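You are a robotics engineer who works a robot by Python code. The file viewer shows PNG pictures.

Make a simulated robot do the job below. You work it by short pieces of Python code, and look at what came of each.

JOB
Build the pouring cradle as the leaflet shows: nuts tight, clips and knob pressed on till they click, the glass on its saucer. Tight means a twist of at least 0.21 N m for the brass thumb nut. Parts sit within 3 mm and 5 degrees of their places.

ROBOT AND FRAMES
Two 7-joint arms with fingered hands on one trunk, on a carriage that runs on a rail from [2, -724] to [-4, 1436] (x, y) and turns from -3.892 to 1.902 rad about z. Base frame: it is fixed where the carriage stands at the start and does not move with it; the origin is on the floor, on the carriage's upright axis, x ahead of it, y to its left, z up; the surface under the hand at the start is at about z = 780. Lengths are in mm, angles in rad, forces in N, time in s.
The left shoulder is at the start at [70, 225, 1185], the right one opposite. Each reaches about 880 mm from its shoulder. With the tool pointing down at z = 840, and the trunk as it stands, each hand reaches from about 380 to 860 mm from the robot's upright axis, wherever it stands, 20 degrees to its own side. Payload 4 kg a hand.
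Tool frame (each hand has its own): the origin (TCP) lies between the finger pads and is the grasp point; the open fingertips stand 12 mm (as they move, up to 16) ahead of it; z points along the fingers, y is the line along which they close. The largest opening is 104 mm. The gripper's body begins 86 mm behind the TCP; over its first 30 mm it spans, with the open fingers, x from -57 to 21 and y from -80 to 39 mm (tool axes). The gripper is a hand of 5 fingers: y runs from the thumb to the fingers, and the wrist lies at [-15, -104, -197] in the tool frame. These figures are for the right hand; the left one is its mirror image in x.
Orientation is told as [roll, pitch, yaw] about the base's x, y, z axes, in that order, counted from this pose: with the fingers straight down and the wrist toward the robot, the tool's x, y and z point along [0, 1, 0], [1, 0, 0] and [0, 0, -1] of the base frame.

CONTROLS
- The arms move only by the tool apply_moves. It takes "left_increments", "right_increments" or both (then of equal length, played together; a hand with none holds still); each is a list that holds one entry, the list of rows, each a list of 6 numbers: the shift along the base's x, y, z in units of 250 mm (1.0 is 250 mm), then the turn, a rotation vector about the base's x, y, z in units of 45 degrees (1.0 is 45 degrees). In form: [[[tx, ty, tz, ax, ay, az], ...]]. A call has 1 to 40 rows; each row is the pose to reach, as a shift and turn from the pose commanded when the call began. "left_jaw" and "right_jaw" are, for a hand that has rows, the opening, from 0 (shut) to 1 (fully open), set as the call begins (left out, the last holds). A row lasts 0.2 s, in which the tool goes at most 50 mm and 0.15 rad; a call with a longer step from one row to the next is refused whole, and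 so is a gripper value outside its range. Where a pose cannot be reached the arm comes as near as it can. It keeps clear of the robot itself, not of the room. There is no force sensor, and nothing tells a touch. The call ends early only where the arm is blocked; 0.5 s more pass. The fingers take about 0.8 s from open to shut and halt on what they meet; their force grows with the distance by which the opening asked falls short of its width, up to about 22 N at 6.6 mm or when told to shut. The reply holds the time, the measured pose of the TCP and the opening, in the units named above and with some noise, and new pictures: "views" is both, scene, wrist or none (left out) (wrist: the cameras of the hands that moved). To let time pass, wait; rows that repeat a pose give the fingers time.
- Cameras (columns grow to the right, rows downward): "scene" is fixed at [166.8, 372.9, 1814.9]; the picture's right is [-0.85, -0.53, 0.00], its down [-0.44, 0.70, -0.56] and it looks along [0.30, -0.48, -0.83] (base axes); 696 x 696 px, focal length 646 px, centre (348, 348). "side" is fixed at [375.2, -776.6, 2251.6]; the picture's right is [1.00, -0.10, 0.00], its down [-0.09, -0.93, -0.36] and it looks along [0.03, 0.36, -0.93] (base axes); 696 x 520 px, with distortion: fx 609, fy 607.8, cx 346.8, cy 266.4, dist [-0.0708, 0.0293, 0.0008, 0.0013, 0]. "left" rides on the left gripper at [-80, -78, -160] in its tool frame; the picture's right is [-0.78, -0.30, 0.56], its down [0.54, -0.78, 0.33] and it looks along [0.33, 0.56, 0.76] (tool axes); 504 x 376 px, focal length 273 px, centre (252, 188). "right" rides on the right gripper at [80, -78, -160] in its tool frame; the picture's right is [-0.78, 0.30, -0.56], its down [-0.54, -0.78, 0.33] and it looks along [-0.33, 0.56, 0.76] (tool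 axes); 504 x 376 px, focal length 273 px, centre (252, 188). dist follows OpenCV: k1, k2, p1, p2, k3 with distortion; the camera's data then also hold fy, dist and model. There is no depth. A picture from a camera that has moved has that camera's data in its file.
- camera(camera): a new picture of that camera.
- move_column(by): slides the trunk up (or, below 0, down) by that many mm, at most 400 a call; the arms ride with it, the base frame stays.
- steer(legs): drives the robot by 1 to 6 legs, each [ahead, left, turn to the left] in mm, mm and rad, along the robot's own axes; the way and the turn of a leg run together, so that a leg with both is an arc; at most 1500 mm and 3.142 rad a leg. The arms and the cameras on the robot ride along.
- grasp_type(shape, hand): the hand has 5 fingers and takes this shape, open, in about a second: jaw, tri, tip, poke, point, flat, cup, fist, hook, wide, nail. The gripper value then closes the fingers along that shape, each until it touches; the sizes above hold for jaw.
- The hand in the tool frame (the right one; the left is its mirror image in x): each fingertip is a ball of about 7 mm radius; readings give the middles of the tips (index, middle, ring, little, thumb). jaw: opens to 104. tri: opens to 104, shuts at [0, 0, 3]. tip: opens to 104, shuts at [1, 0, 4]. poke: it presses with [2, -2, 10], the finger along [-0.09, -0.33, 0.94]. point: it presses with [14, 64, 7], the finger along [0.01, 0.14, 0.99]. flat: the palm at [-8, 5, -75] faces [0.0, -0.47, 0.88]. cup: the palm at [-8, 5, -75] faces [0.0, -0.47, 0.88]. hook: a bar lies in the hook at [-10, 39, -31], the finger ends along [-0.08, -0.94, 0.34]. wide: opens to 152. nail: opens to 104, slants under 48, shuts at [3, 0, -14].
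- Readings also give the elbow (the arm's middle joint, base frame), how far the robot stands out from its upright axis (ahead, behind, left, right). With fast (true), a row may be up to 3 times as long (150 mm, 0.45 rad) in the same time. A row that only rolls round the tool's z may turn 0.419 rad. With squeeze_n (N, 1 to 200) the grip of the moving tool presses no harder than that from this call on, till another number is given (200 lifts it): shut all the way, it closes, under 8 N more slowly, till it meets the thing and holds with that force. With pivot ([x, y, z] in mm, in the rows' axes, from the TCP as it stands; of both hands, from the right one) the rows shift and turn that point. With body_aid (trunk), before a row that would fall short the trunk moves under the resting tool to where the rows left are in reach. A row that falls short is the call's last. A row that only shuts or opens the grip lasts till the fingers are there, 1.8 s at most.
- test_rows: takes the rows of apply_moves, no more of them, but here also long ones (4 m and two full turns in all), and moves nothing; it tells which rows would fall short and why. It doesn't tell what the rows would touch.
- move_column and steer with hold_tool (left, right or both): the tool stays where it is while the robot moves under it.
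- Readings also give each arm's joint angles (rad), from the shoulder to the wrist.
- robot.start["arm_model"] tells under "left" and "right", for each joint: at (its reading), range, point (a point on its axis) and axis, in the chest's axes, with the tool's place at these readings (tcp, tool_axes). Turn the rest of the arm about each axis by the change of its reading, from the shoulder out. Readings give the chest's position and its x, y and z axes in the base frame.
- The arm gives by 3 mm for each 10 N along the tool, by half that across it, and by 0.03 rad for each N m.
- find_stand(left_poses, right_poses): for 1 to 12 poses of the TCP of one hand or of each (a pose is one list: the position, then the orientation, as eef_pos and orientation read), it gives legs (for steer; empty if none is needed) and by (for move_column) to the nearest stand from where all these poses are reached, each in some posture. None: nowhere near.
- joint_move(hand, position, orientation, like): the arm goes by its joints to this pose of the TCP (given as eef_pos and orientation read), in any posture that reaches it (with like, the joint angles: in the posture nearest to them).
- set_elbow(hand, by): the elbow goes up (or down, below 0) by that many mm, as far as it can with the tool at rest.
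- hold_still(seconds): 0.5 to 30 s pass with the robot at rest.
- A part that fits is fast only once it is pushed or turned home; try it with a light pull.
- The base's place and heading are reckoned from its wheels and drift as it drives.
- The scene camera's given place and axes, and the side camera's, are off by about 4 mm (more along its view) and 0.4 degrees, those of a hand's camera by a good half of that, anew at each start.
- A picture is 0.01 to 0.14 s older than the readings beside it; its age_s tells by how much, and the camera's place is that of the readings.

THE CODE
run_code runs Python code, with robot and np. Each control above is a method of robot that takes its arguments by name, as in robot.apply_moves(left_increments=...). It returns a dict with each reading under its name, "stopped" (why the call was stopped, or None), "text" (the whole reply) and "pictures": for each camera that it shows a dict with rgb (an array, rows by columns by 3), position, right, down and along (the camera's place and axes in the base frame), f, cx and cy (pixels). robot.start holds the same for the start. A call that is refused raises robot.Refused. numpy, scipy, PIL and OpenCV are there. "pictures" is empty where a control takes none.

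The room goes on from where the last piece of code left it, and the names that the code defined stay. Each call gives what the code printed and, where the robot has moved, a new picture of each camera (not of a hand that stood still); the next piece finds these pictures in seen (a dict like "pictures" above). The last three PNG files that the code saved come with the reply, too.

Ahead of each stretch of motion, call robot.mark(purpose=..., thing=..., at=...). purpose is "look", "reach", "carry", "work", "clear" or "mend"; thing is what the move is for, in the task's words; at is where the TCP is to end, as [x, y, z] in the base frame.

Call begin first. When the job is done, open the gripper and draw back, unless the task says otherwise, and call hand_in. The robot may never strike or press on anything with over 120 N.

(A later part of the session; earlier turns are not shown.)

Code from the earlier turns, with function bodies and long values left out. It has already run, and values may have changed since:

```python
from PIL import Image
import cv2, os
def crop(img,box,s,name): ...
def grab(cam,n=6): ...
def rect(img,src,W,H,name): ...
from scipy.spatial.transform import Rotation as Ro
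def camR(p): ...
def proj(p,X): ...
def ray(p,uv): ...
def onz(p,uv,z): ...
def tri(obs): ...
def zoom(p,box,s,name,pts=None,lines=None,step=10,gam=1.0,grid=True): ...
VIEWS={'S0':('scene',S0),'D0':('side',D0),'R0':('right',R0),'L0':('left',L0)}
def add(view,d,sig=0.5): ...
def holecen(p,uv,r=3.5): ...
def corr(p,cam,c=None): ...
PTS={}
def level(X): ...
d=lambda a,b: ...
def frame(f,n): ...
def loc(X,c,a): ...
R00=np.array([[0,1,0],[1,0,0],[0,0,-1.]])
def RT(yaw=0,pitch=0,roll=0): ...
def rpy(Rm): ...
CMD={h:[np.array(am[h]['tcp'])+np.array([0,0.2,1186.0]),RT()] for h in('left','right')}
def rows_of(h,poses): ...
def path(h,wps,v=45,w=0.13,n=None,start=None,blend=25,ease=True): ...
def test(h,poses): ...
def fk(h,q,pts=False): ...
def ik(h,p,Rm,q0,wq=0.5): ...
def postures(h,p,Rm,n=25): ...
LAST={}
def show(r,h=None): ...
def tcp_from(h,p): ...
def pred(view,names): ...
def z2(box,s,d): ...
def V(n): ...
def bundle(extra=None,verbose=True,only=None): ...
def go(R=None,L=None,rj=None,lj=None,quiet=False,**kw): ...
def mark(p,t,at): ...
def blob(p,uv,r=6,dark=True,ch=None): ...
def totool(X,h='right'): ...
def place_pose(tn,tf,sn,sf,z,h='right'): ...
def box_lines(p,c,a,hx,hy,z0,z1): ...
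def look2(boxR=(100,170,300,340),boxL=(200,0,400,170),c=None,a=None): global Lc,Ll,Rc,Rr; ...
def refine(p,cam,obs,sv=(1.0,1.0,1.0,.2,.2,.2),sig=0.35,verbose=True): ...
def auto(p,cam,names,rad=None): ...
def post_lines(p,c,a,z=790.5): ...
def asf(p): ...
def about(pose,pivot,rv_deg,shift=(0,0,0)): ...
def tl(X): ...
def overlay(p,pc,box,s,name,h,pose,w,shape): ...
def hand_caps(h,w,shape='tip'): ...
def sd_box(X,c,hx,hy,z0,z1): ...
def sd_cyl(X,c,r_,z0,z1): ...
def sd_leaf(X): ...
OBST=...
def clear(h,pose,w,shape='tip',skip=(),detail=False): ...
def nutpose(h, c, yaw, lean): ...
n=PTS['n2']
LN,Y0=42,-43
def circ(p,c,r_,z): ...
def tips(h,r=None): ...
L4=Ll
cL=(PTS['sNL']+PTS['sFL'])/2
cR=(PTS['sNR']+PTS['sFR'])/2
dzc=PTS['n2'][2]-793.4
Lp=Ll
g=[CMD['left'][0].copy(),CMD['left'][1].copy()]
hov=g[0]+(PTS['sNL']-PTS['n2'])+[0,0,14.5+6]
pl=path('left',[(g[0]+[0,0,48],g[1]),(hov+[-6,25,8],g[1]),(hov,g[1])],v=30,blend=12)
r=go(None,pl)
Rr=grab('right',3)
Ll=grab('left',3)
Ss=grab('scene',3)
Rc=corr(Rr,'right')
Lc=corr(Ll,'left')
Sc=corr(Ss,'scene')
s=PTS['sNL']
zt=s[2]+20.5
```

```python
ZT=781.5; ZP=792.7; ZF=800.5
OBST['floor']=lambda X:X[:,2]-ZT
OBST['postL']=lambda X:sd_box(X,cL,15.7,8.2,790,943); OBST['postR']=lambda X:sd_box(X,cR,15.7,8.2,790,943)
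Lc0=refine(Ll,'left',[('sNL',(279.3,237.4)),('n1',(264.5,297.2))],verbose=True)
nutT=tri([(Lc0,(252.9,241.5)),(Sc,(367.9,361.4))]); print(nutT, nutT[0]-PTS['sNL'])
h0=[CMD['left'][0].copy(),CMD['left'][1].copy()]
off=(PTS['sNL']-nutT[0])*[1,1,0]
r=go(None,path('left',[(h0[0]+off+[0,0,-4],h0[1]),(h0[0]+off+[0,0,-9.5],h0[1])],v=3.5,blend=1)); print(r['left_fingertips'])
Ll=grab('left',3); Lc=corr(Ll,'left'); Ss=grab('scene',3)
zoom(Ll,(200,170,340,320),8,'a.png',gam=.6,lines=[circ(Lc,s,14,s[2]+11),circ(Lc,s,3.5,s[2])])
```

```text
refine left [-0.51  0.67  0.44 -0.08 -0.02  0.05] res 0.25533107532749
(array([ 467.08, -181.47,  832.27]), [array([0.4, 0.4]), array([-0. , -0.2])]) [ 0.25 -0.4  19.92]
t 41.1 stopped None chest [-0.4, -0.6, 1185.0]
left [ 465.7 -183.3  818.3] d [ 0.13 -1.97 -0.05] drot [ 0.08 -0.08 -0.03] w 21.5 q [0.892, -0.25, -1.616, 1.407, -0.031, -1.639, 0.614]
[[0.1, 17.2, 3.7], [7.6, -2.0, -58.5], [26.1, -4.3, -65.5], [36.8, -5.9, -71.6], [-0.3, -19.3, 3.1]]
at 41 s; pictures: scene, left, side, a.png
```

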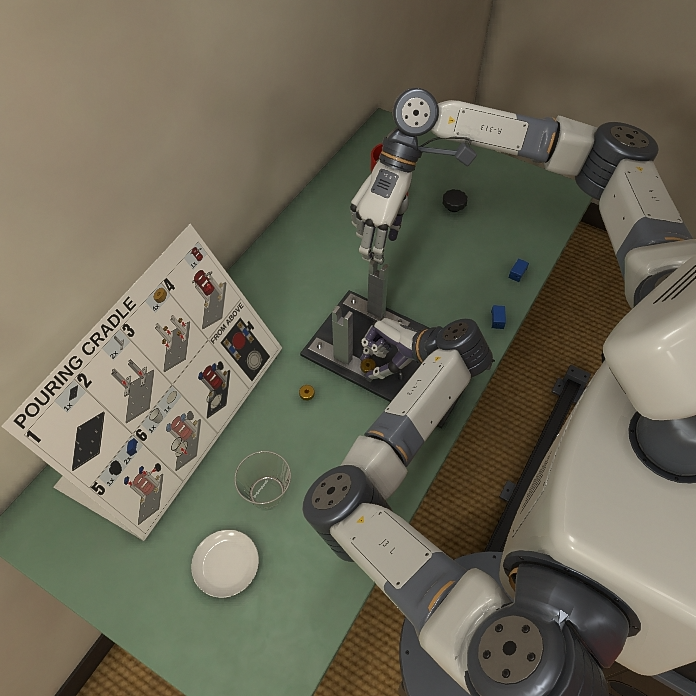

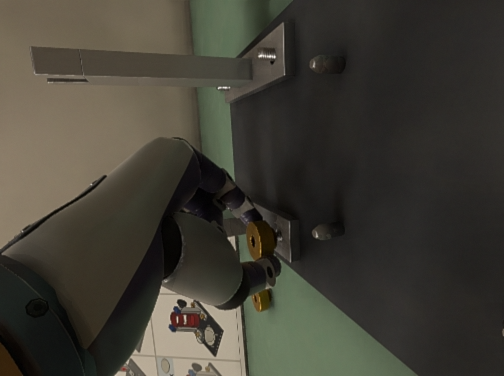

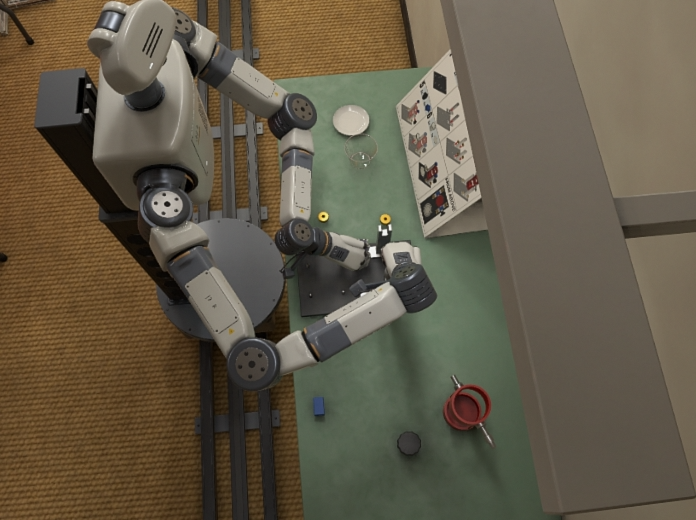

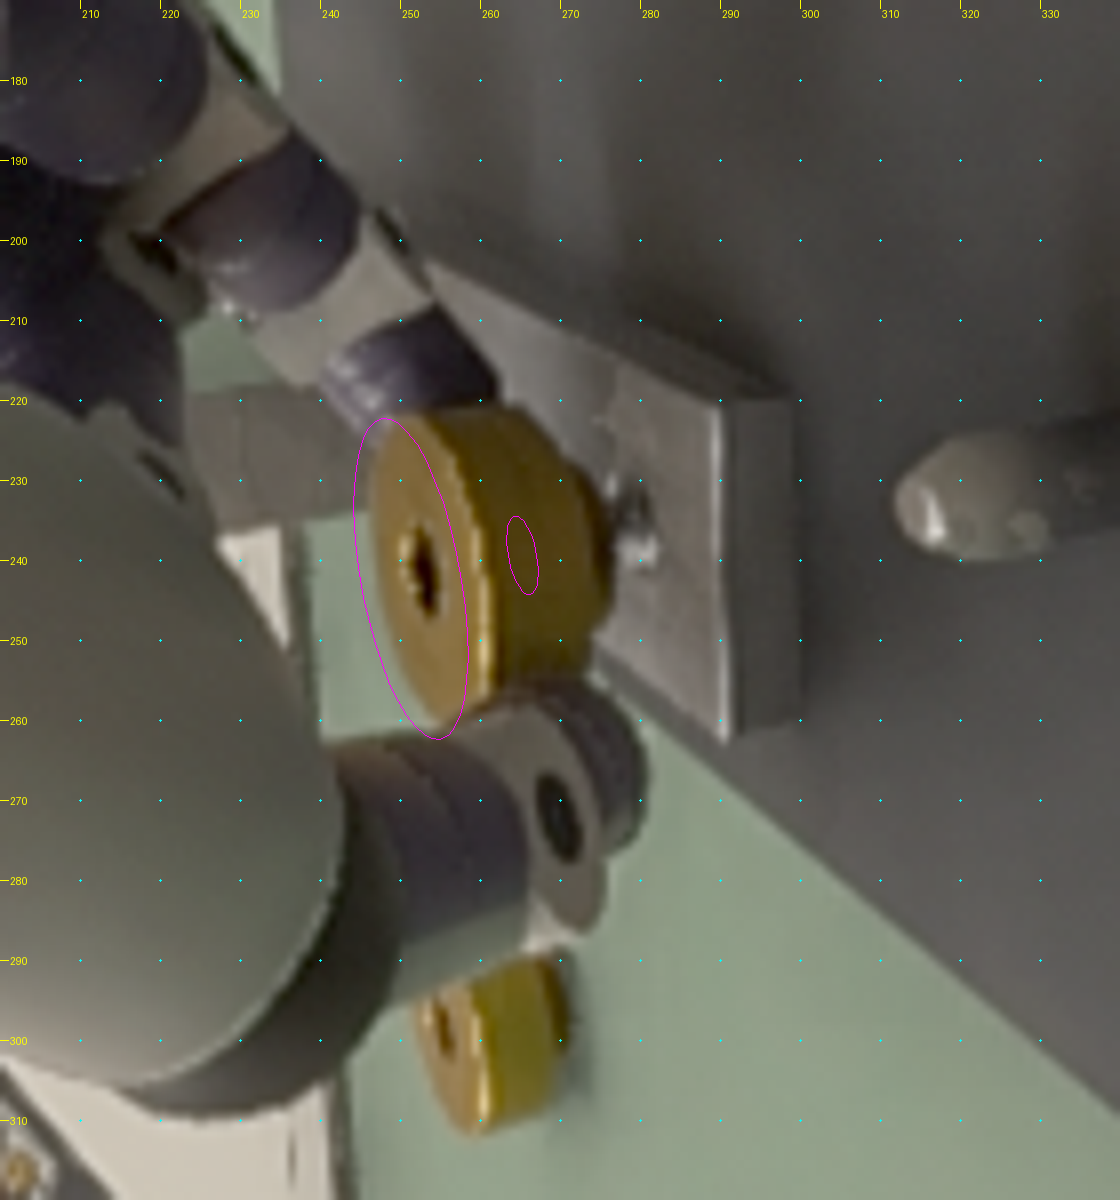

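```python
def nut_uv(p,uv=(252.9,241.5)):
    g=p['f32'][...,0]; u0,v0=uv
    for it in range(5):
        Vv,U=np.mgrid[int(v0)-9:int(v0)+10,int(u0)-6:int(u0)+7]
        x=U+.5-u0;y=Vv+.5-v0; m=((x-0.15*y)/3.8)**2+(y/8)**2<1; G=g[Vv,U]
        bg=np.percentile(G[m],75); fg=G[m].min(); w=np.clip(((bg-G)/(bg-fg)-0.25)/0.5,0,1)*m
        u0=(w*(U+.5)).sum()/w.sum(); v0=(w*(Vv+.5)).sum()/w.sum()
    return np.array([u0,v0])
print(nut_uv(Lp),nut_uv(Ll))
p1=CMD['left'][0].copy()
r=go(None,path('left',[(p1+[0,0,-4],h0[1])],n=3)); print(r['left_fingertips'])
Ll=grab('left',3); Lc=corr(Ll,'left'); print(nut_uv(Ll),Ll['position'])
zoom(Ll,(200,170,340,320),8,'a.png',gam=.6,lines=[circ(Lc,s,14,s[2]+7),circ(Lc,s,3.5,s[2])])
```

```text
[253.41 242.41] [253.32 241.87]
t 41.9 stopped None chest [-0.7, -0.5, 1185.1]
left [ 465.6 -181.8  815.6] d [ 0.03 -0.47  1.25] drot [-0.04 -0.2  -0.03] w 22.6 q [0.888, -0.25, -1.62, 1.403, -0.035, -1.632, 0.618]
[[0.1, 17.2, 3.7], [7.6, -2.0, -58.5], [24.9, -3.9, -65.3], [36.5, -5.0, -71.4], [0.8, -19.6, 2.9]]
[252.42 242.3 ] [ 295.  -252.   879.9]
at 42 s; pictures: scene, side, a.png
```

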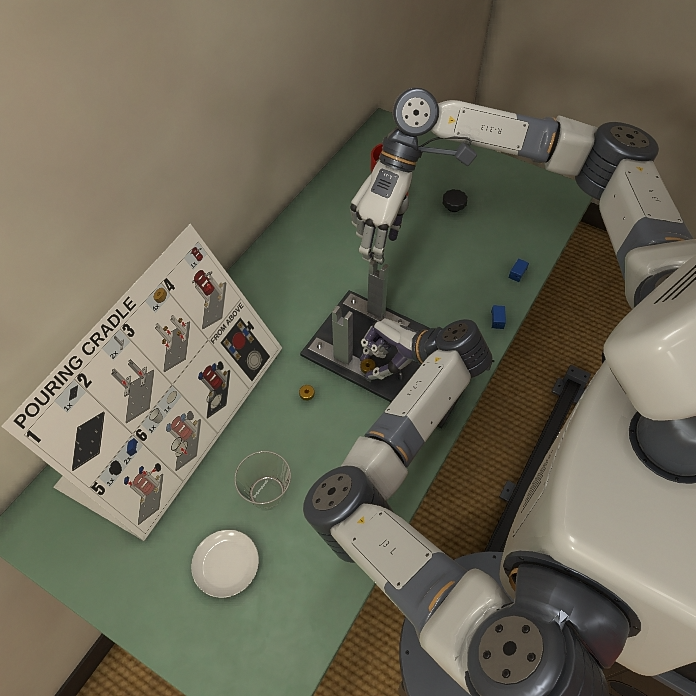

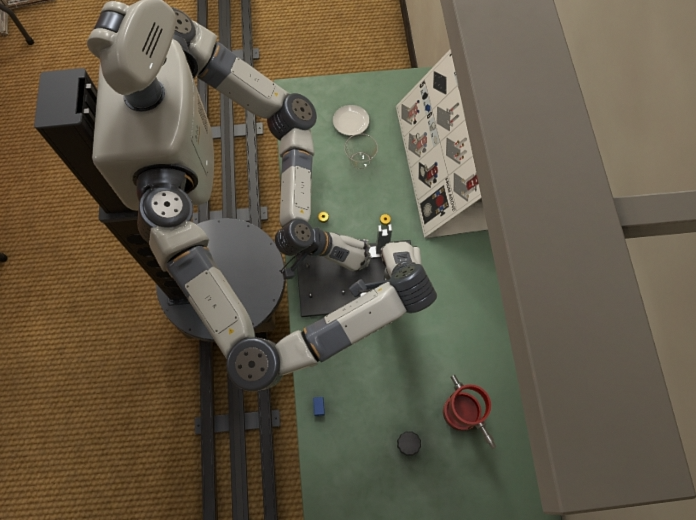

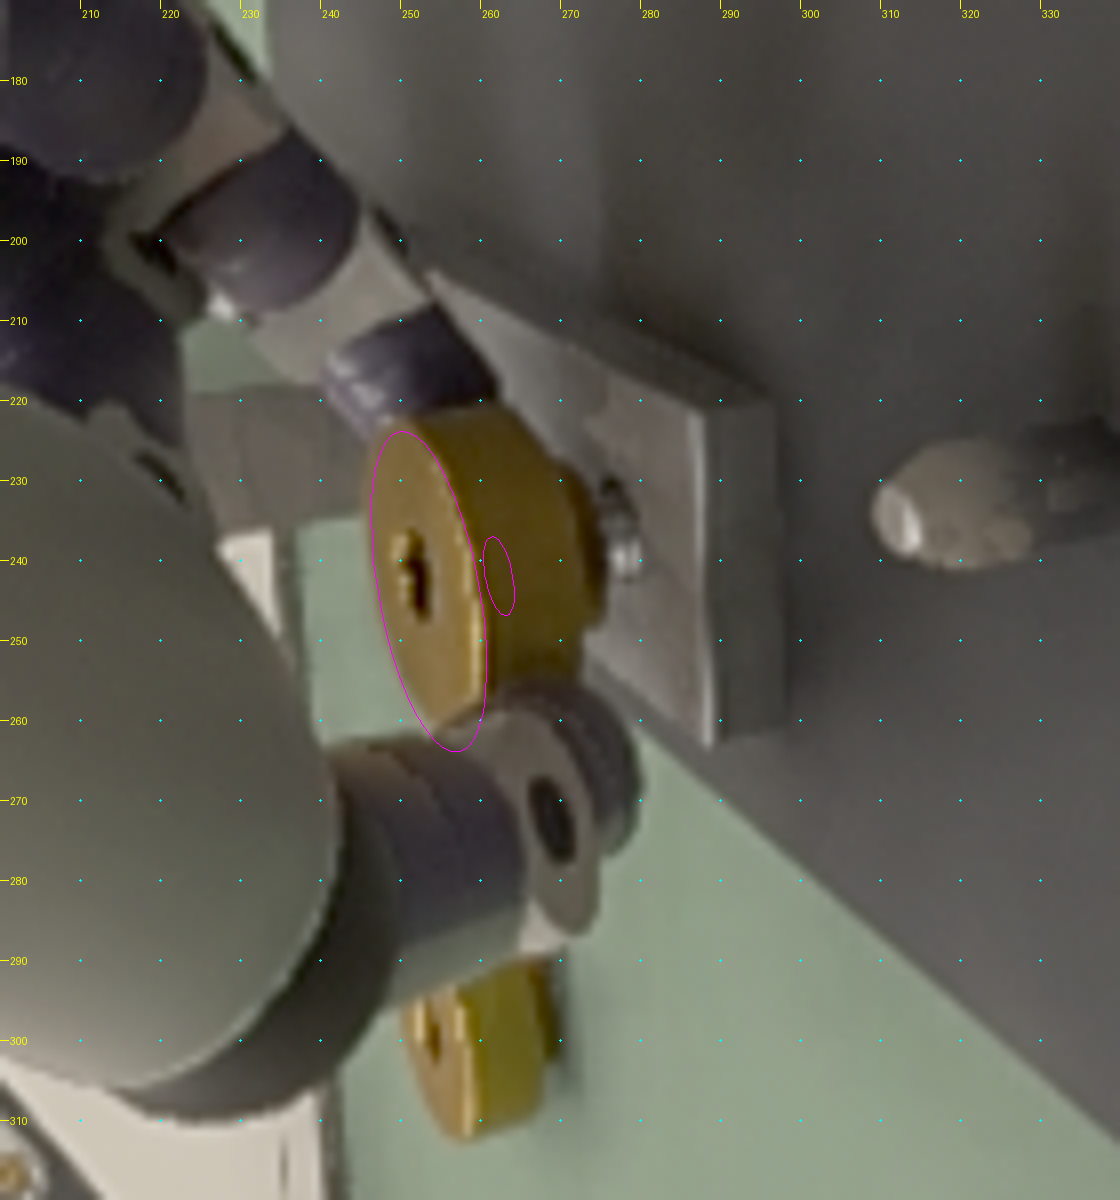

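```python
def arc(start,pivot,deg,dz=0,step=8.3,ease=True):
    N=int(np.ceil(abs(deg)/step+(1 if ease else 0)))
    w=np.ones(N); 
    if ease and N>2: w[0]=w[-1]=0.5
    s=np.cumsum(w)/w.sum()
    return [about(start,pivot,[0,0,deg*k],[0,0,dz*k]) for k in s]
piv=np.array([s[0],s[1]+0.3,815.])
A0=[CMD['left'][0].copy(),CMD['left'][1].copy()]
pl=arc(A0,piv,-105,-0.2)
print(len(pl),[clear('left',q,24,skip=('plate',))[:2] for q in pl[::3]])
mark('work','first thumb nut',pl[-1][0])
r=go(None,pl); print(r['left_fingertips'])
Ll=grab('left',3); Lc=corr(Ll,'left'); print(nut_uv(Ll),Ll['position'])
zoom(Ll,(200,170,340,320),8,'a.png',gam=.6,lines=[circ(Lc,s,14,s[2]+8),circ(Lc,s,4,ZF)])
```

```text
14 [(np.float64(12.7), 'postL'), (np.float64(21.4), 'postL'), (np.float64(22.0), 'floor'), (np.float64(18.0), 'pFL'), (np.float64(12.4), 'postL')]
t 45.2 stopped None chest [-1.0, 0.7, 1188.7]
left [ 466.9 -179.7  814.1] d [ 0.29 -0.29 -0.05] drot [-0.33 -0.    0.01] w 22.8 q [1.642, -0.065, -2.416, 1.382, 0.496, 0.464, 0.016]
[[-0.3, 17.8, 3.6], [7.6, -2.0, -58.5], [24.9, -3.9, -65.3], [36.5, -5.0, -71.4], [-0.6, -18.2, 3.0]]
[251.15 240.86] [444.6   3.1 879.2]
at 45 s; pictures: scene, left, side, a.png
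```

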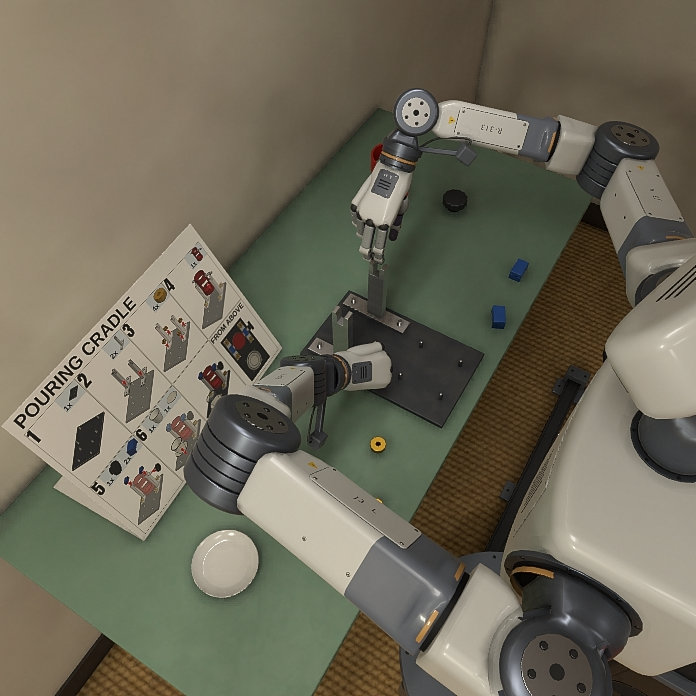

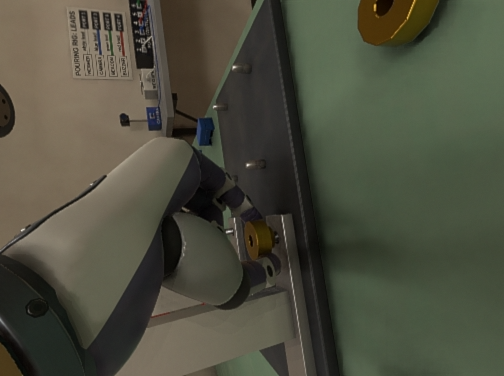

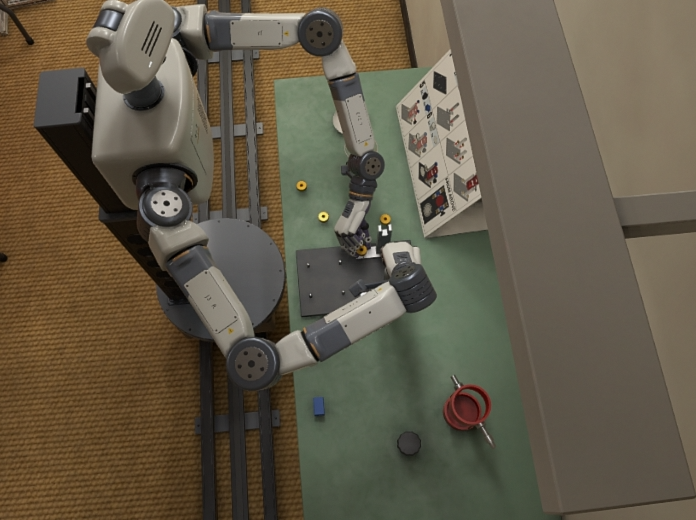

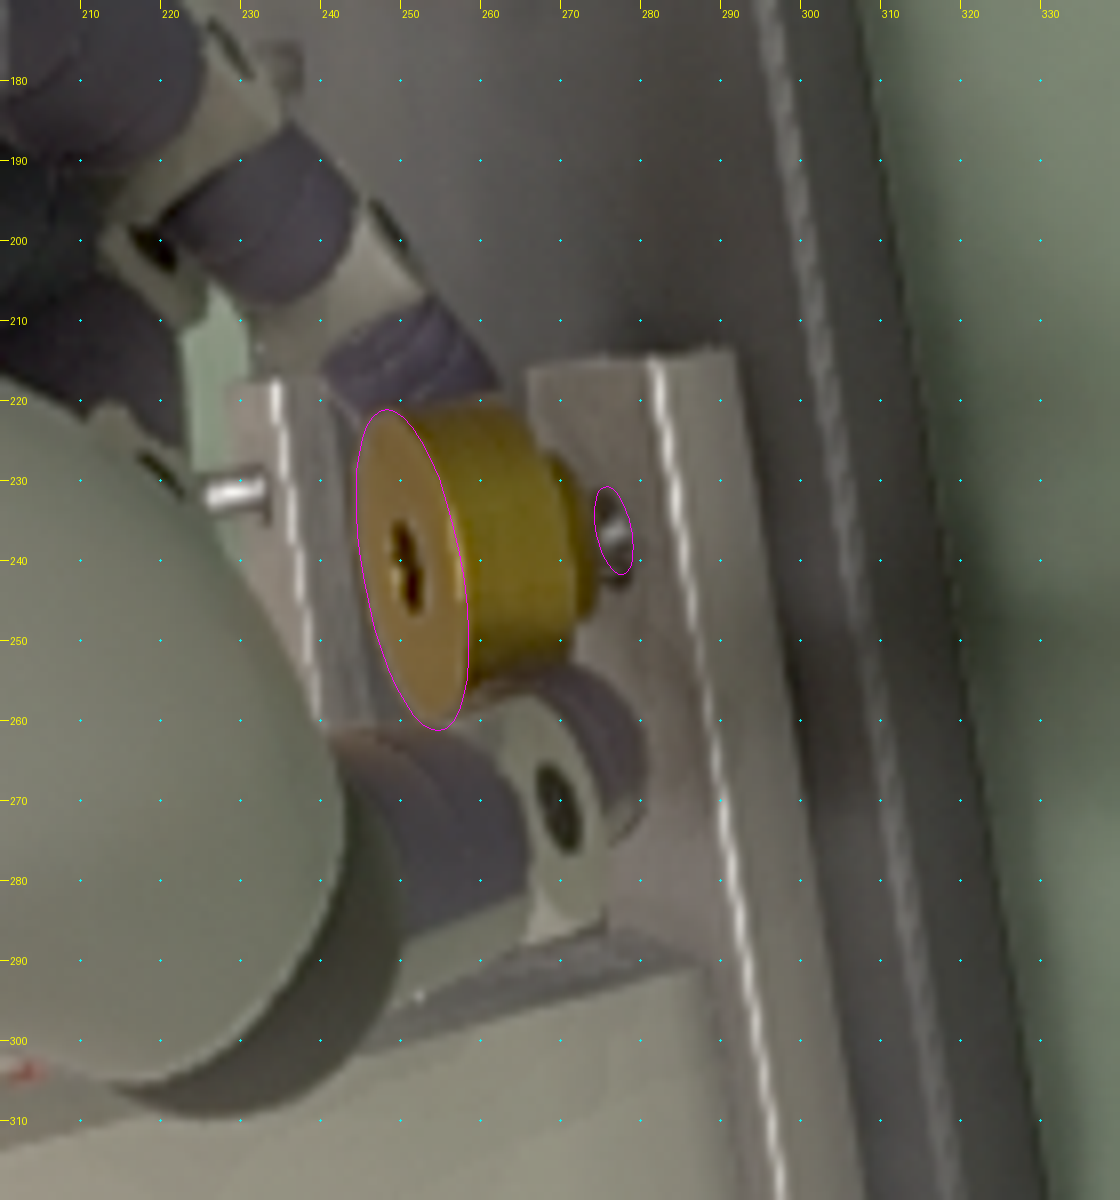

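```python
crop(Ll['rgb'],(50,0,230,150),6,'c.png')
def rotL(h,yaw,lean): return nutpose(h,[0,0,0],yaw,lean)[1]
ITIP={'left':np.array([-0.3,28.3,3.9]),'right':np.array([0.5,28.3,3.9])}
def crank(h,c,Rm,z0,turns,feed,a0,rad=9.5,npt=10):
    out=[]
    for k in range(1,int(round(turns*npt))+1):
        a=np.radians(a0)-2*np.pi*k/npt
        out.append((np.array([c[0]+rad*np.cos(a),c[1]+rad*np.sin(a),z0-feed*k/npt])-Rm@ITIP[h],Rm))
    return out
def tippose(h,X,Rm): return (np.array(X,float)-Rm@ITIP[h],Rm)
Rk=rotL('left',-105,LN); a0=-105
c0=np.array([s[0]+9.5*np.cos(np.radians(a0)),s[1]+9.5*np.sin(np.radians(a0))])
r=go(None,[CMD['left']],lj=0.41,quiet=True)
up=about(CMD['left'],piv,[0,0,20],[0,0,19])
pl=path('left',[up,tippose('left',[*c0,832],Rk),tippose('left',[*c0,824.6],Rk)],v=12,blend=4)+crank('left',s,Rk,824.6,2,1.2,a0)
print(len(pl),min(clear('left',q,42,skip=('plate',))[0] for q in pl))
r=go(None,pl); print(r['left_fingertips'])
Ll=grab('left',3); Lc=corr(Ll,'left')
zoom(Ll,(200,140,340,290),8,'a.png',gam=.6,lines=[circ(Lc,s,14,818),circ(Lc,s,4,ZF)])
```

```text
29 6.5
t 53.1 stopped None chest [-1.2, 1.6, 1183.9]
left [ 468.3 -159.9  827.5] d [-1.09  2.39  2.2 ] drot [-0.14 -0.08  0.15] w 39.2 q [1.272, 0.211, -1.88, 1.775, 0.34, -0.604, 0.131]
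[[0.4, 22.0, 2.6], [8.0, -4.6, -47.1], [25.3, -7.3, -53.7], [36.2, -8.3, -62.1], [-0.2, -28.8, 2.7]]
at 53 s; pictures: scene, left, side, c.png, a.png
```

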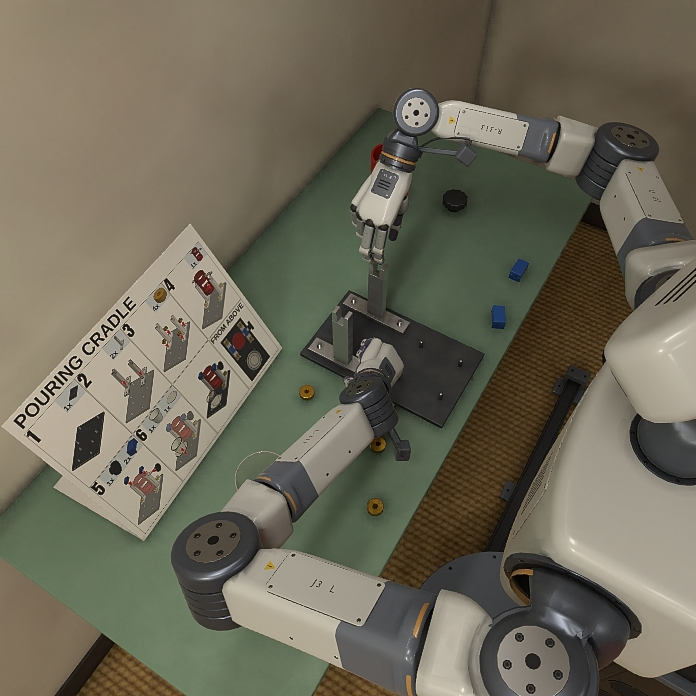

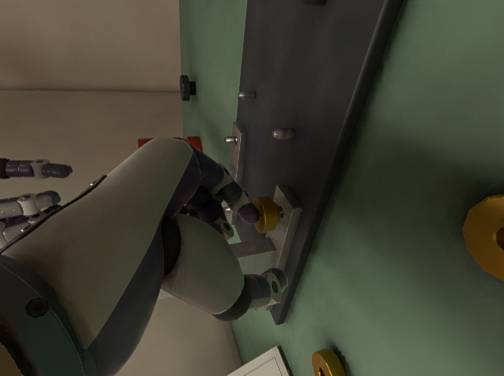

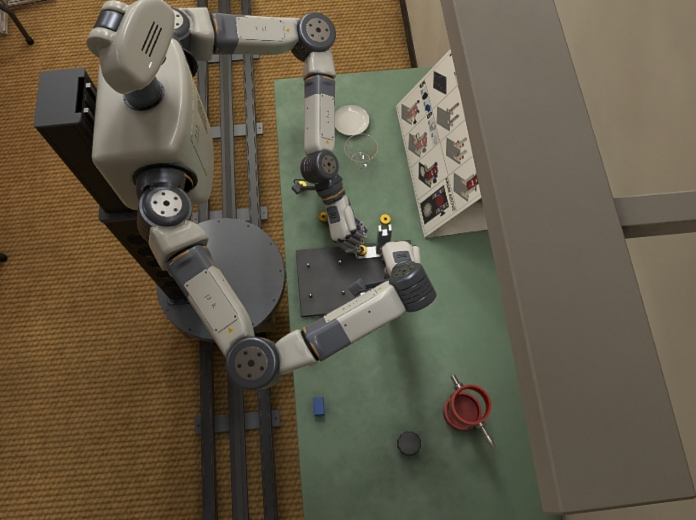

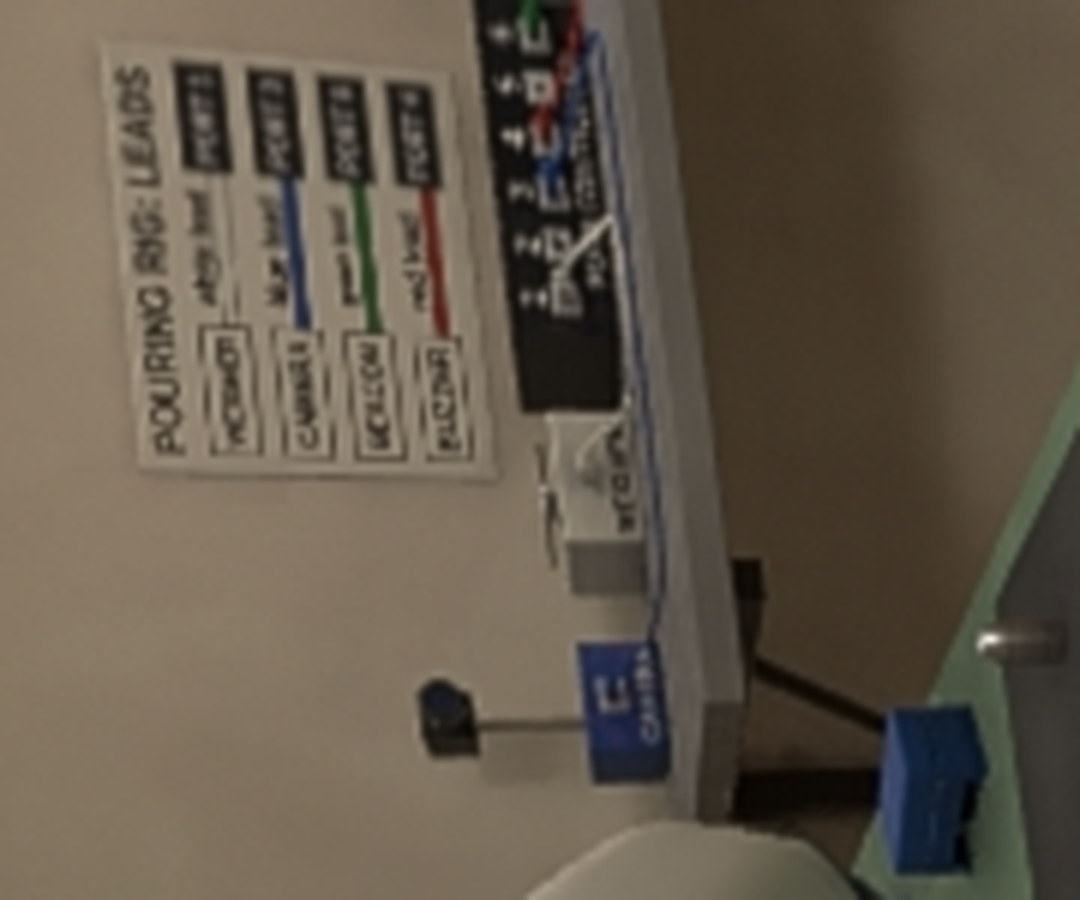

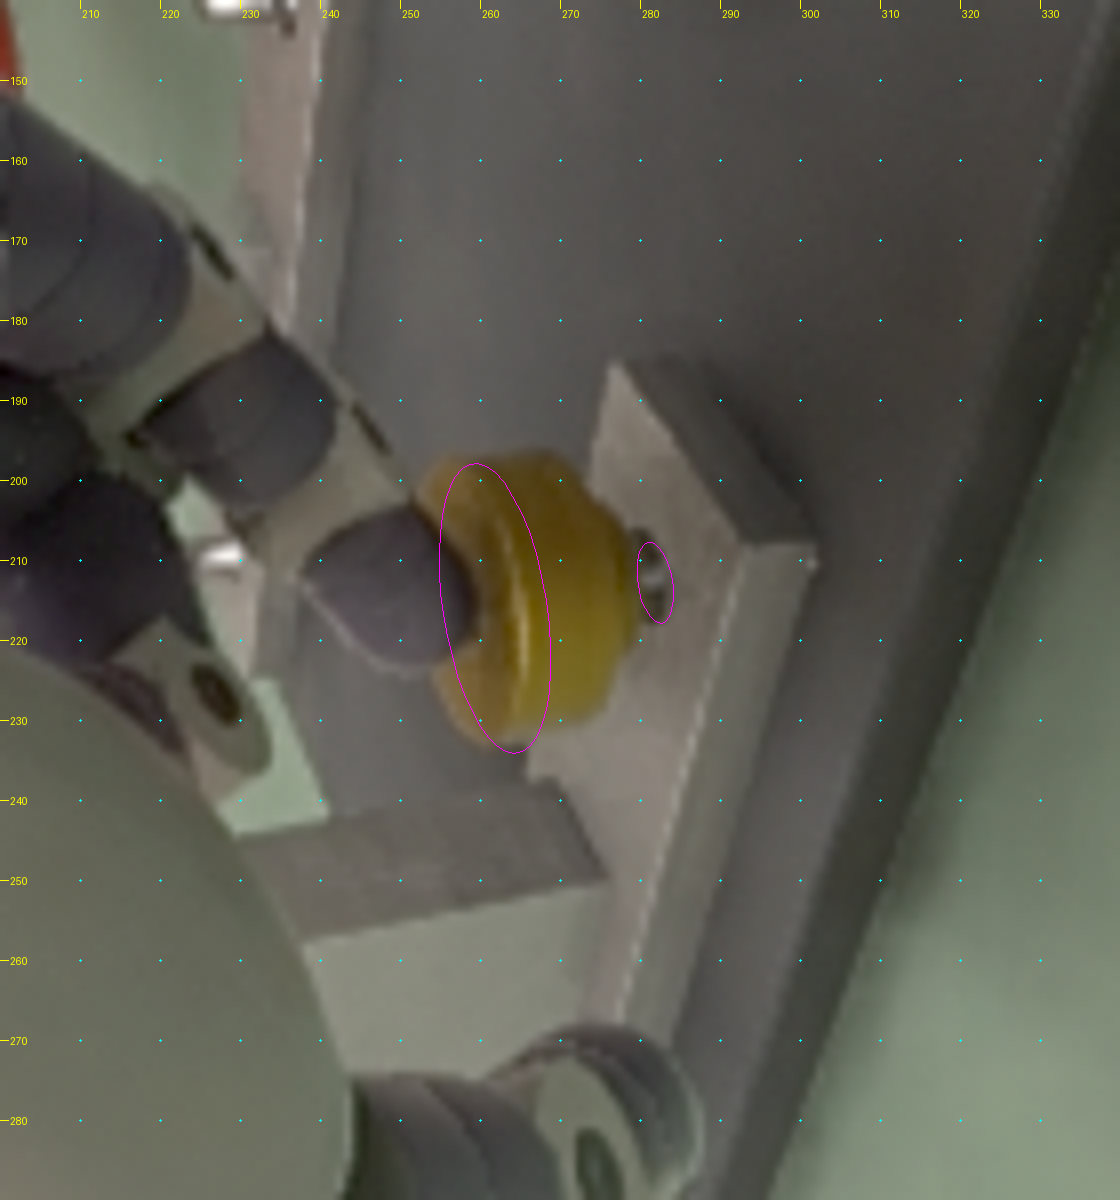

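```python
def strokes(h,c,ztop,y0,y1,lean,n,feed,sq=10,wo=0.35,first_closed=False,last_open=True,log=None):
    """n clockwise strokes from yaw y0 to y1 about stud c; hand is at the start pose"""
    outs=[]
    for i in range(n):
        a=nutpose(h,[c[0],c[1],ztop-5.5-feed*i],y0,lean)
        ps=[tuple(CMD[h])]+arc(a,[c[0],c[1],0],y1-y0,-feed)
        kw=dict(squeeze_n=sq,views='wrist',quiet=True)
        r=go(ps,None,rj=0.0,**kw) if h=='right' else go(None,ps,lj=0.0,**kw)
        p=asf(r['pictures'][h]); outs.append((p,r))
        Rm=Ro.from_euler('xyz',r[h+'_orientation']).as_matrix()@R00
        print(i,'t',r['t'],'w',r[h+'_width'],'d',np.array(r[h+'_eef_pos'])-CMD[h][0],'rz %.2f'%np.degrees(Ro.from_matrix(Rm@CMD[h][1].T).as_rotvec())[2],'tips',r[h+'_fingertips'][0],r[h+'_fingertips'][4])
        if r['stopped']: break
        if i<n-1 or last_open:
            ps=[tuple(CMD[h])]+arc(CMD[h],[c[0],c[1],0],y0-y1,0)
            r=go(ps,None,rj=wo,quiet=True) if h=='right' else go(None,ps,lj=wo,quiet=True)
            if r['stopped']: break
    return outs
def strip(outs,box,s,name,gam=.6):
    ims=[zoom(p,box,s,None,gam=gam) for p,_ in outs]; W=sum(i.width for i in ims)
    o=Image.new('RGB',(W,ims[0].height)); x=0
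    for i in ims: o.paste(i,(x,0)); x+=i.width
    o.save(name)
cs=np.array([s[0],s[1]+0.3]); Y1=-150
a=nutpose('left',[*cs,820-5.5],Y0,LN)
p0,Rk=CMD['left']
mid=nutpose('left',[*cs,833],-80,LN)
pl=path('left',[(p0+[0,0,10],Rk),mid,nutpose('left',[*cs,826],-55,LN),a],v=12,w=.14,blend=4)
print(len(pl),[clear('left',q,37,skip=('plate',))[0] for q in pl])
r=go(None,pl,lj=0.36)
o=strokes('left',cs,820,Y0,Y1,LN,3,0.35,last_open=False)
strip(o,(235,205,300,285),7,'a.png')
```

```text
11 [np.float64(26.1), np.float64(26.0), np.float64(26.1), np.float64(25.2), np.float64(24.9), np.float64(22.6), np.float64(19.7), np.float64(16.8), np.float64(14.0), np.float64(12.1), np.float64(11.4)]
t 55.6 stopped None chest [-0.8, -0.7, 1185.4]
left [ 466.6 -183.9  816.1] d [ 0.89 -1.93 -0.96] drot [-0.    0.08  0.26] w 39.8 q [0.871, -0.253, -1.599, 1.4, -0.056, -1.637, 0.597]
0 t 60.0 w 24.3 d [ 0.89  0.05 -0.81] rz 0.06 tips [-0.3, 18.0, 3.3] [-1.1, -19.4, 1.9]
1 t 68.5 w 22.6 d [-0.91 -0.05 -1.16] rz -0.00 tips [-0.6, 18.2, 3.9] [-0.4, -19.5, 2.2]
2 t 77.0 w 21.7 d [ 0.29 -0.45 -1.01] rz -0.00 tips [0.3, 17.9, 4.3] [-1.2, -18.5, 1.8]
at 77 s; pictures: scene, left, side, a.png
```

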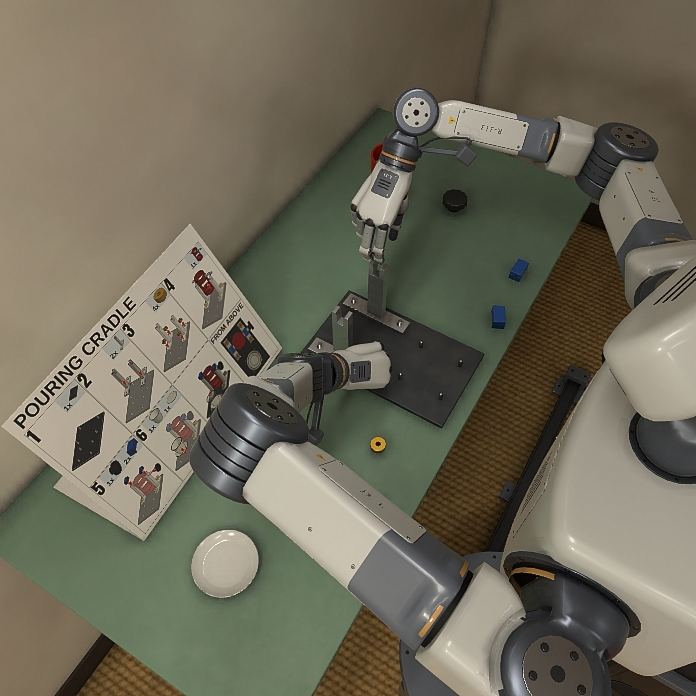

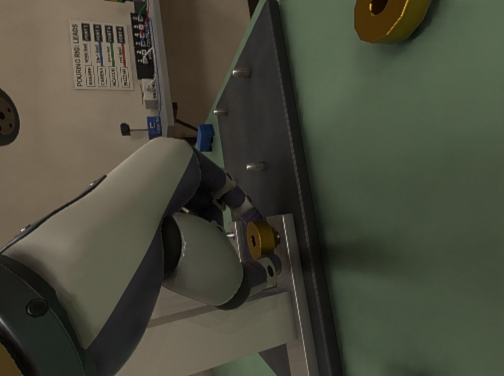

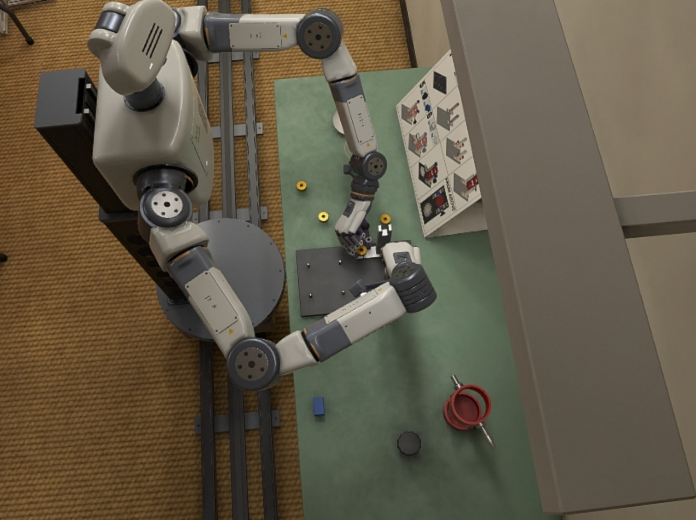

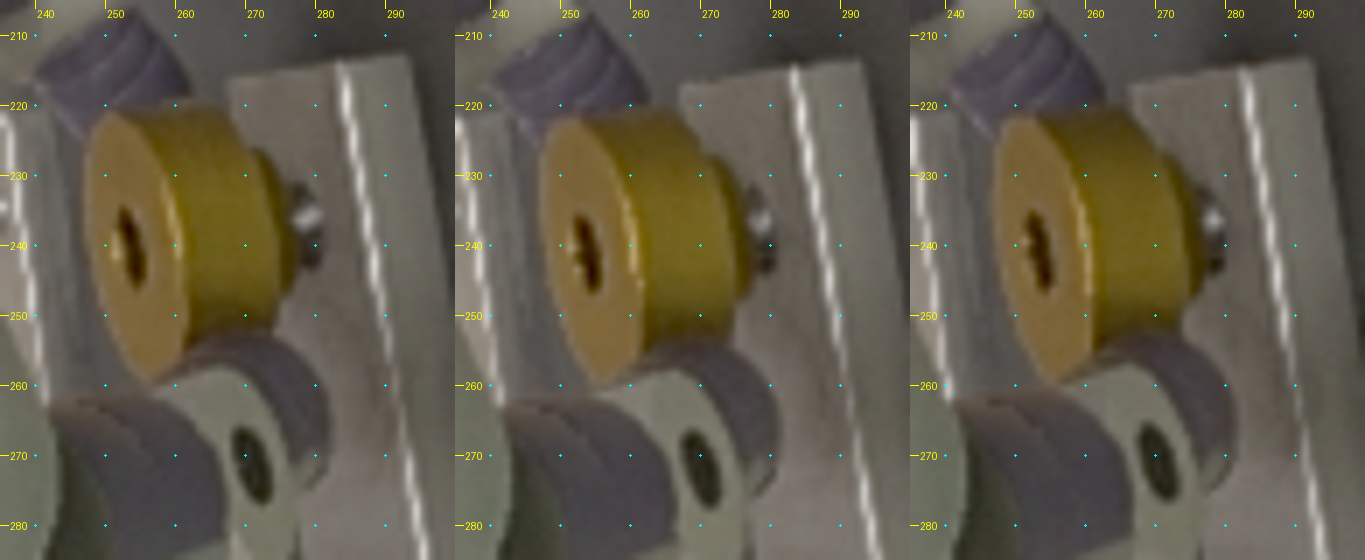

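```python
def edge_u(p,v0,u0,half=10,w=4,slope=0.15):
    g=p['f32'].mean(2); us=[];vs=[]
    for v in range(int(v0)-half,int(v0)+half+1):
        uc=int(round(u0+slope*(v-v0))); seg=g[v,uc-w:uc+w+1]; k=seg.argmax()
        if 0<k<len(seg)-1:
            a,b,c=seg[k-1:k+2]; us.append(uc-w+k+.5+0.5*(a-c)/(a-2*b+c)); vs.append(v+.5)
    m=np.polyfit(np.array(vs)-v0,us,1); return m[1]
def nut_h(p,h,c,yedge,u0):
    pc=corr(p,h); uv=nut_uv(p,(253.5,241)); ue=edge_u(p,uv[1],u0)
    # heights where rays meet the nut axis / foot edge plane
    d=ray(pc,uv); t=((np.array(c)-pc['position'][:2])@d[:2])/(d[:2]@d[:2]); zn=pc['position'][2]+t*d[2]
    d=ray(pc,(ue,uv[1])); t=(yedge-pc['position'][1])/d[1]; ze=pc['position'][2]+t*d[2]
    return uv,round(ue,2),round(zn-ze,2)
for p,_ in o: print(nut_h(p,'left',s[:2],s[1]+15.2,287.5))
```

```text
(array([254.01, 240.49]), np.float64(288.1), np.float64(18.94))
(array([254.16, 241.35]), np.float64(287.9), np.float64(18.62))
(array([253.66, 241.  ]), np.float64(286.95), np.float64(18.28))
at 77 s; pictures: none, as the robot has not moved
```

```python
def back(h,c,deg,wo=0.35):
    ps=[tuple(CMD[h])]+arc(CMD[h],[c[0],c[1],0],deg,0)
    return go(ps,None,rj=wo,quiet=True) if h=='right' else go(None,ps,lj=wo,quiet=True)
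back('left',cs,Y0-Y1)
o=strokes('left',cs,820-1.05,Y0,Y1,LN,8,0.34,last_open=False)
for p,_ in o: print(nut_h(p,'left',s[:2],s[1]+15.2,285.5))
strip(o[1::2],(235,205,300,285),6,'a.png')
```

```text
0 t 84.9 w 24.6 d [ 0.09 -1.35  0.03] rz 0.23 tips [0.4, 18.2, 4.0] [-1.2, -19.6, 1.6]
1 t 93.2 w 20.0 d [-0.51 -0.05 -0.63] rz -0.11 tips [-1.1, 17.4, 4.3] [-1.2, -18.8, 2.7]
2 t 101.5 w 24.1 d [-1.21  0.55 -1.19] rz 0.06 tips [0.3, 18.4, 4.0] [-1.5, -19.7, 3.2]
3 t 110.0 w 22.9 d [-1.11 -0.65 -0.75] rz 0.23 tips [0.6, 18.1, 3.9] [0.3, -19.1, 2.2]
4 t 118.5 w 21.7 d [ 0.09 -0.45 -0.41] rz -0.29 tips [0.6, 16.2, 4.3] [-1.2, -19.2, 3.1]
5 t 127.0 w 22.1 d [ 0.19 -0.75  0.03] rz 0.17 tips [-0.1, 18.4, 4.5] [-0.1, -19.0, 2.5]
6 t 135.1 w 19.2 d [-1.41  0.85  0.07] rz 0.23 tips [-1.3, 17.9, 3.5] [-1.4, -19.6, 2.3]
7 t 143.4 w 22.5 d [-0.01  0.05 -0.29] rz -0.06 tips [-1.5, 17.7, 4.1] [-0.9, -18.6, 2.7]
(array([254.12, 240.77]), np.float64(286.98), np.float64(17.88))
(array([254.38, 241.11]), np.float64(286.74), np.float64(17.58))
(array([254.27, 240.8 ]), np.float64(286.09), np.float64(17.14))
(array([253.93, 241.17]), np.float64(285.21), np.float64(16.85))
(array([254.08, 241.08]), np.float64(284.98), np.float64(16.45))
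(array([253.94, 240.96]), np.float64(284.32), np.float64(16.08))
(array([254.34, 240.76]), np.float64(284.32), np.float64(15.87))
(array([254.31, 240.65]), np.float64(283.89), np.float64(15.43))
at 143 s; pictures: scene, side, a.png
```

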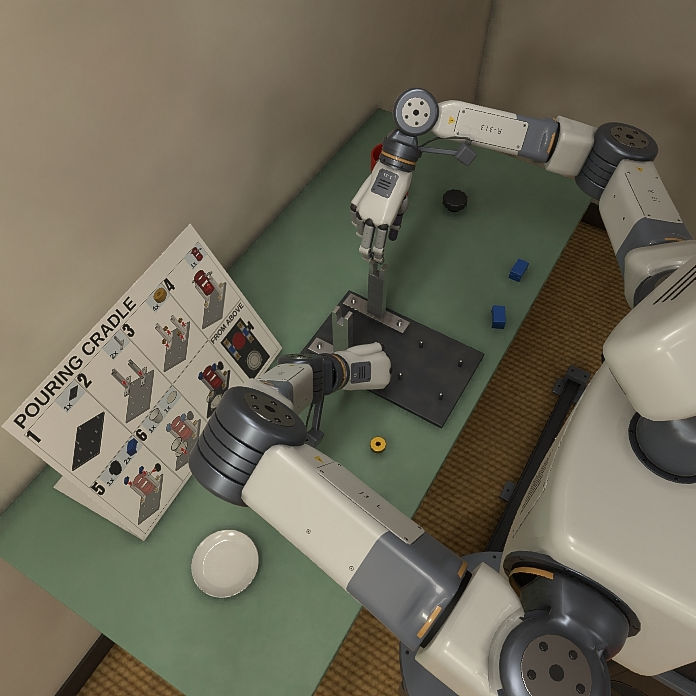

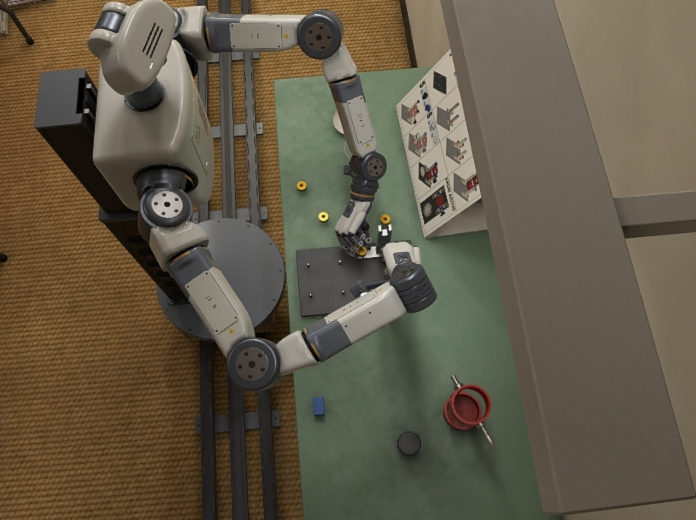

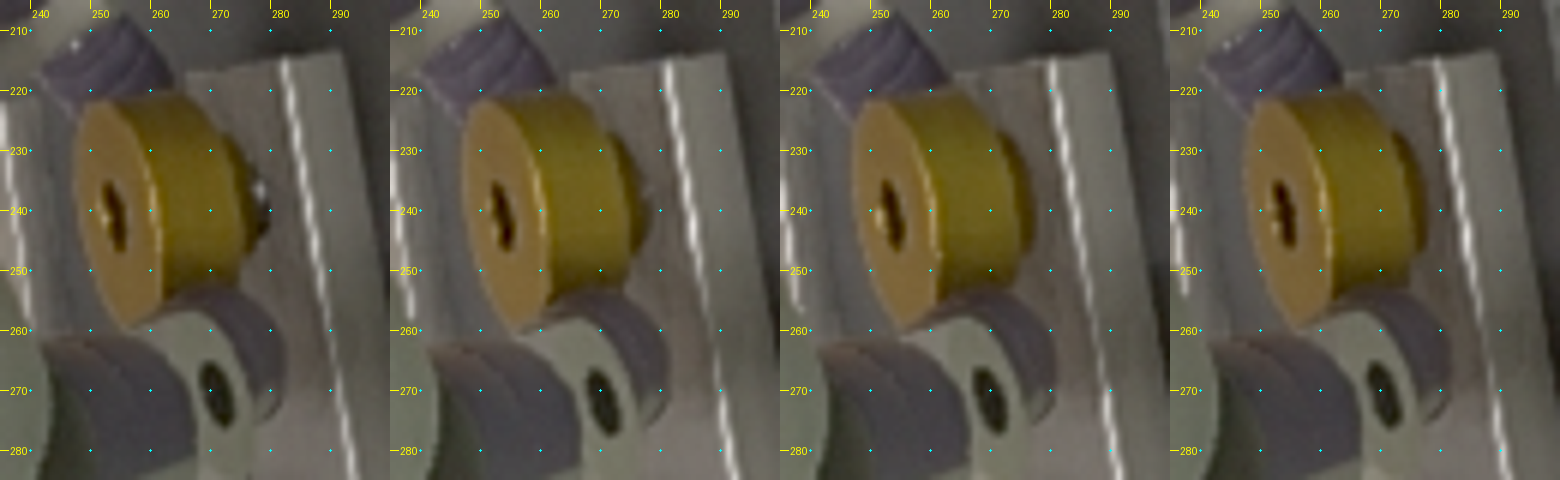

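```python
ref=o[-1][0]; o_prev=o
def bgshift(p,q,box):
    a=p['f32'].mean(2)[box[1]:box[3],box[0]:box[2]]; b=q['f32'].mean(2)[box[1]:box[3],box[0]:box[2]]
    a=cv2.GaussianBlur(a/a.mean(),(0,0),1).astype(np.float32); b=cv2.GaussianBlur(b/b.mean(),(0,0),1).astype(np.float32)
    M=np.eye(2,3,dtype=np.float32)
    try: _,M=cv2.findTransformECC(a,b,M,cv2.MOTION_TRANSLATION,(3,100,1e-6))
    except Exception as e: return np.array([np.nan,np.nan])
    return M[:,2]
print([bgshift(ref,p,(65,10,165,140)).round(2).tolist() for p,_ in o])
zt=820-1.05-8*0.34
fin=[]
for i in range(2):
    back('left',cs,Y0-Y1)
    oo=strokes('left',cs,zt,Y0,Y1,LN,1,0.3,sq=200,last_open=False); zt-=0.3; fin+=oo
    p=oo[0][0]; hh=nut_h(p,'left',s[:2],s[1]+15.2,283.5); bs=bgshift(ref,p,(65,10,165,140)); print(hh,bs)
    if abs(bs[1])>0.9: break
strip([(ref,0)]+fin,(225,195,300,290),6,'a.png')
```

```text
[[-2.2100000381469727, -2.059999942779541], [0.15000000596046448, 0.18000000715255737], [0.699999988079071, -0.09000000357627869], [-0.4099999964237213, -1.6200000047683716], [-1.4900000095367432, 0.44999998807907104], [-0.7099999785423279, -1.3300000429153442], [-1.1200000047683716, -1.2200000286102295], [-0.0, 0.0]]
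0 t 151.7 w 20.8 d [-0.21  0.95 -0.49] rz -0.06 tips [-0.1, 16.7, 4.3] [-0.3, -17.9, 2.0]
(array([255.07, 241.16]), np.float64(283.79), np.float64(14.87)) [-0.61 -0.13]
0 t 159.8 w 19.0 d [ 0.29 -0.65  0.11] rz 0.06 tips [0.3, 17.1, 4.1] [-1.4, -17.6, 3.3]
(array([254.51, 240.74]), np.float64(282.89), np.float64(14.82)) [-1.01 -0.37]
at 160 s; pictures: scene, left, side, a.png
```

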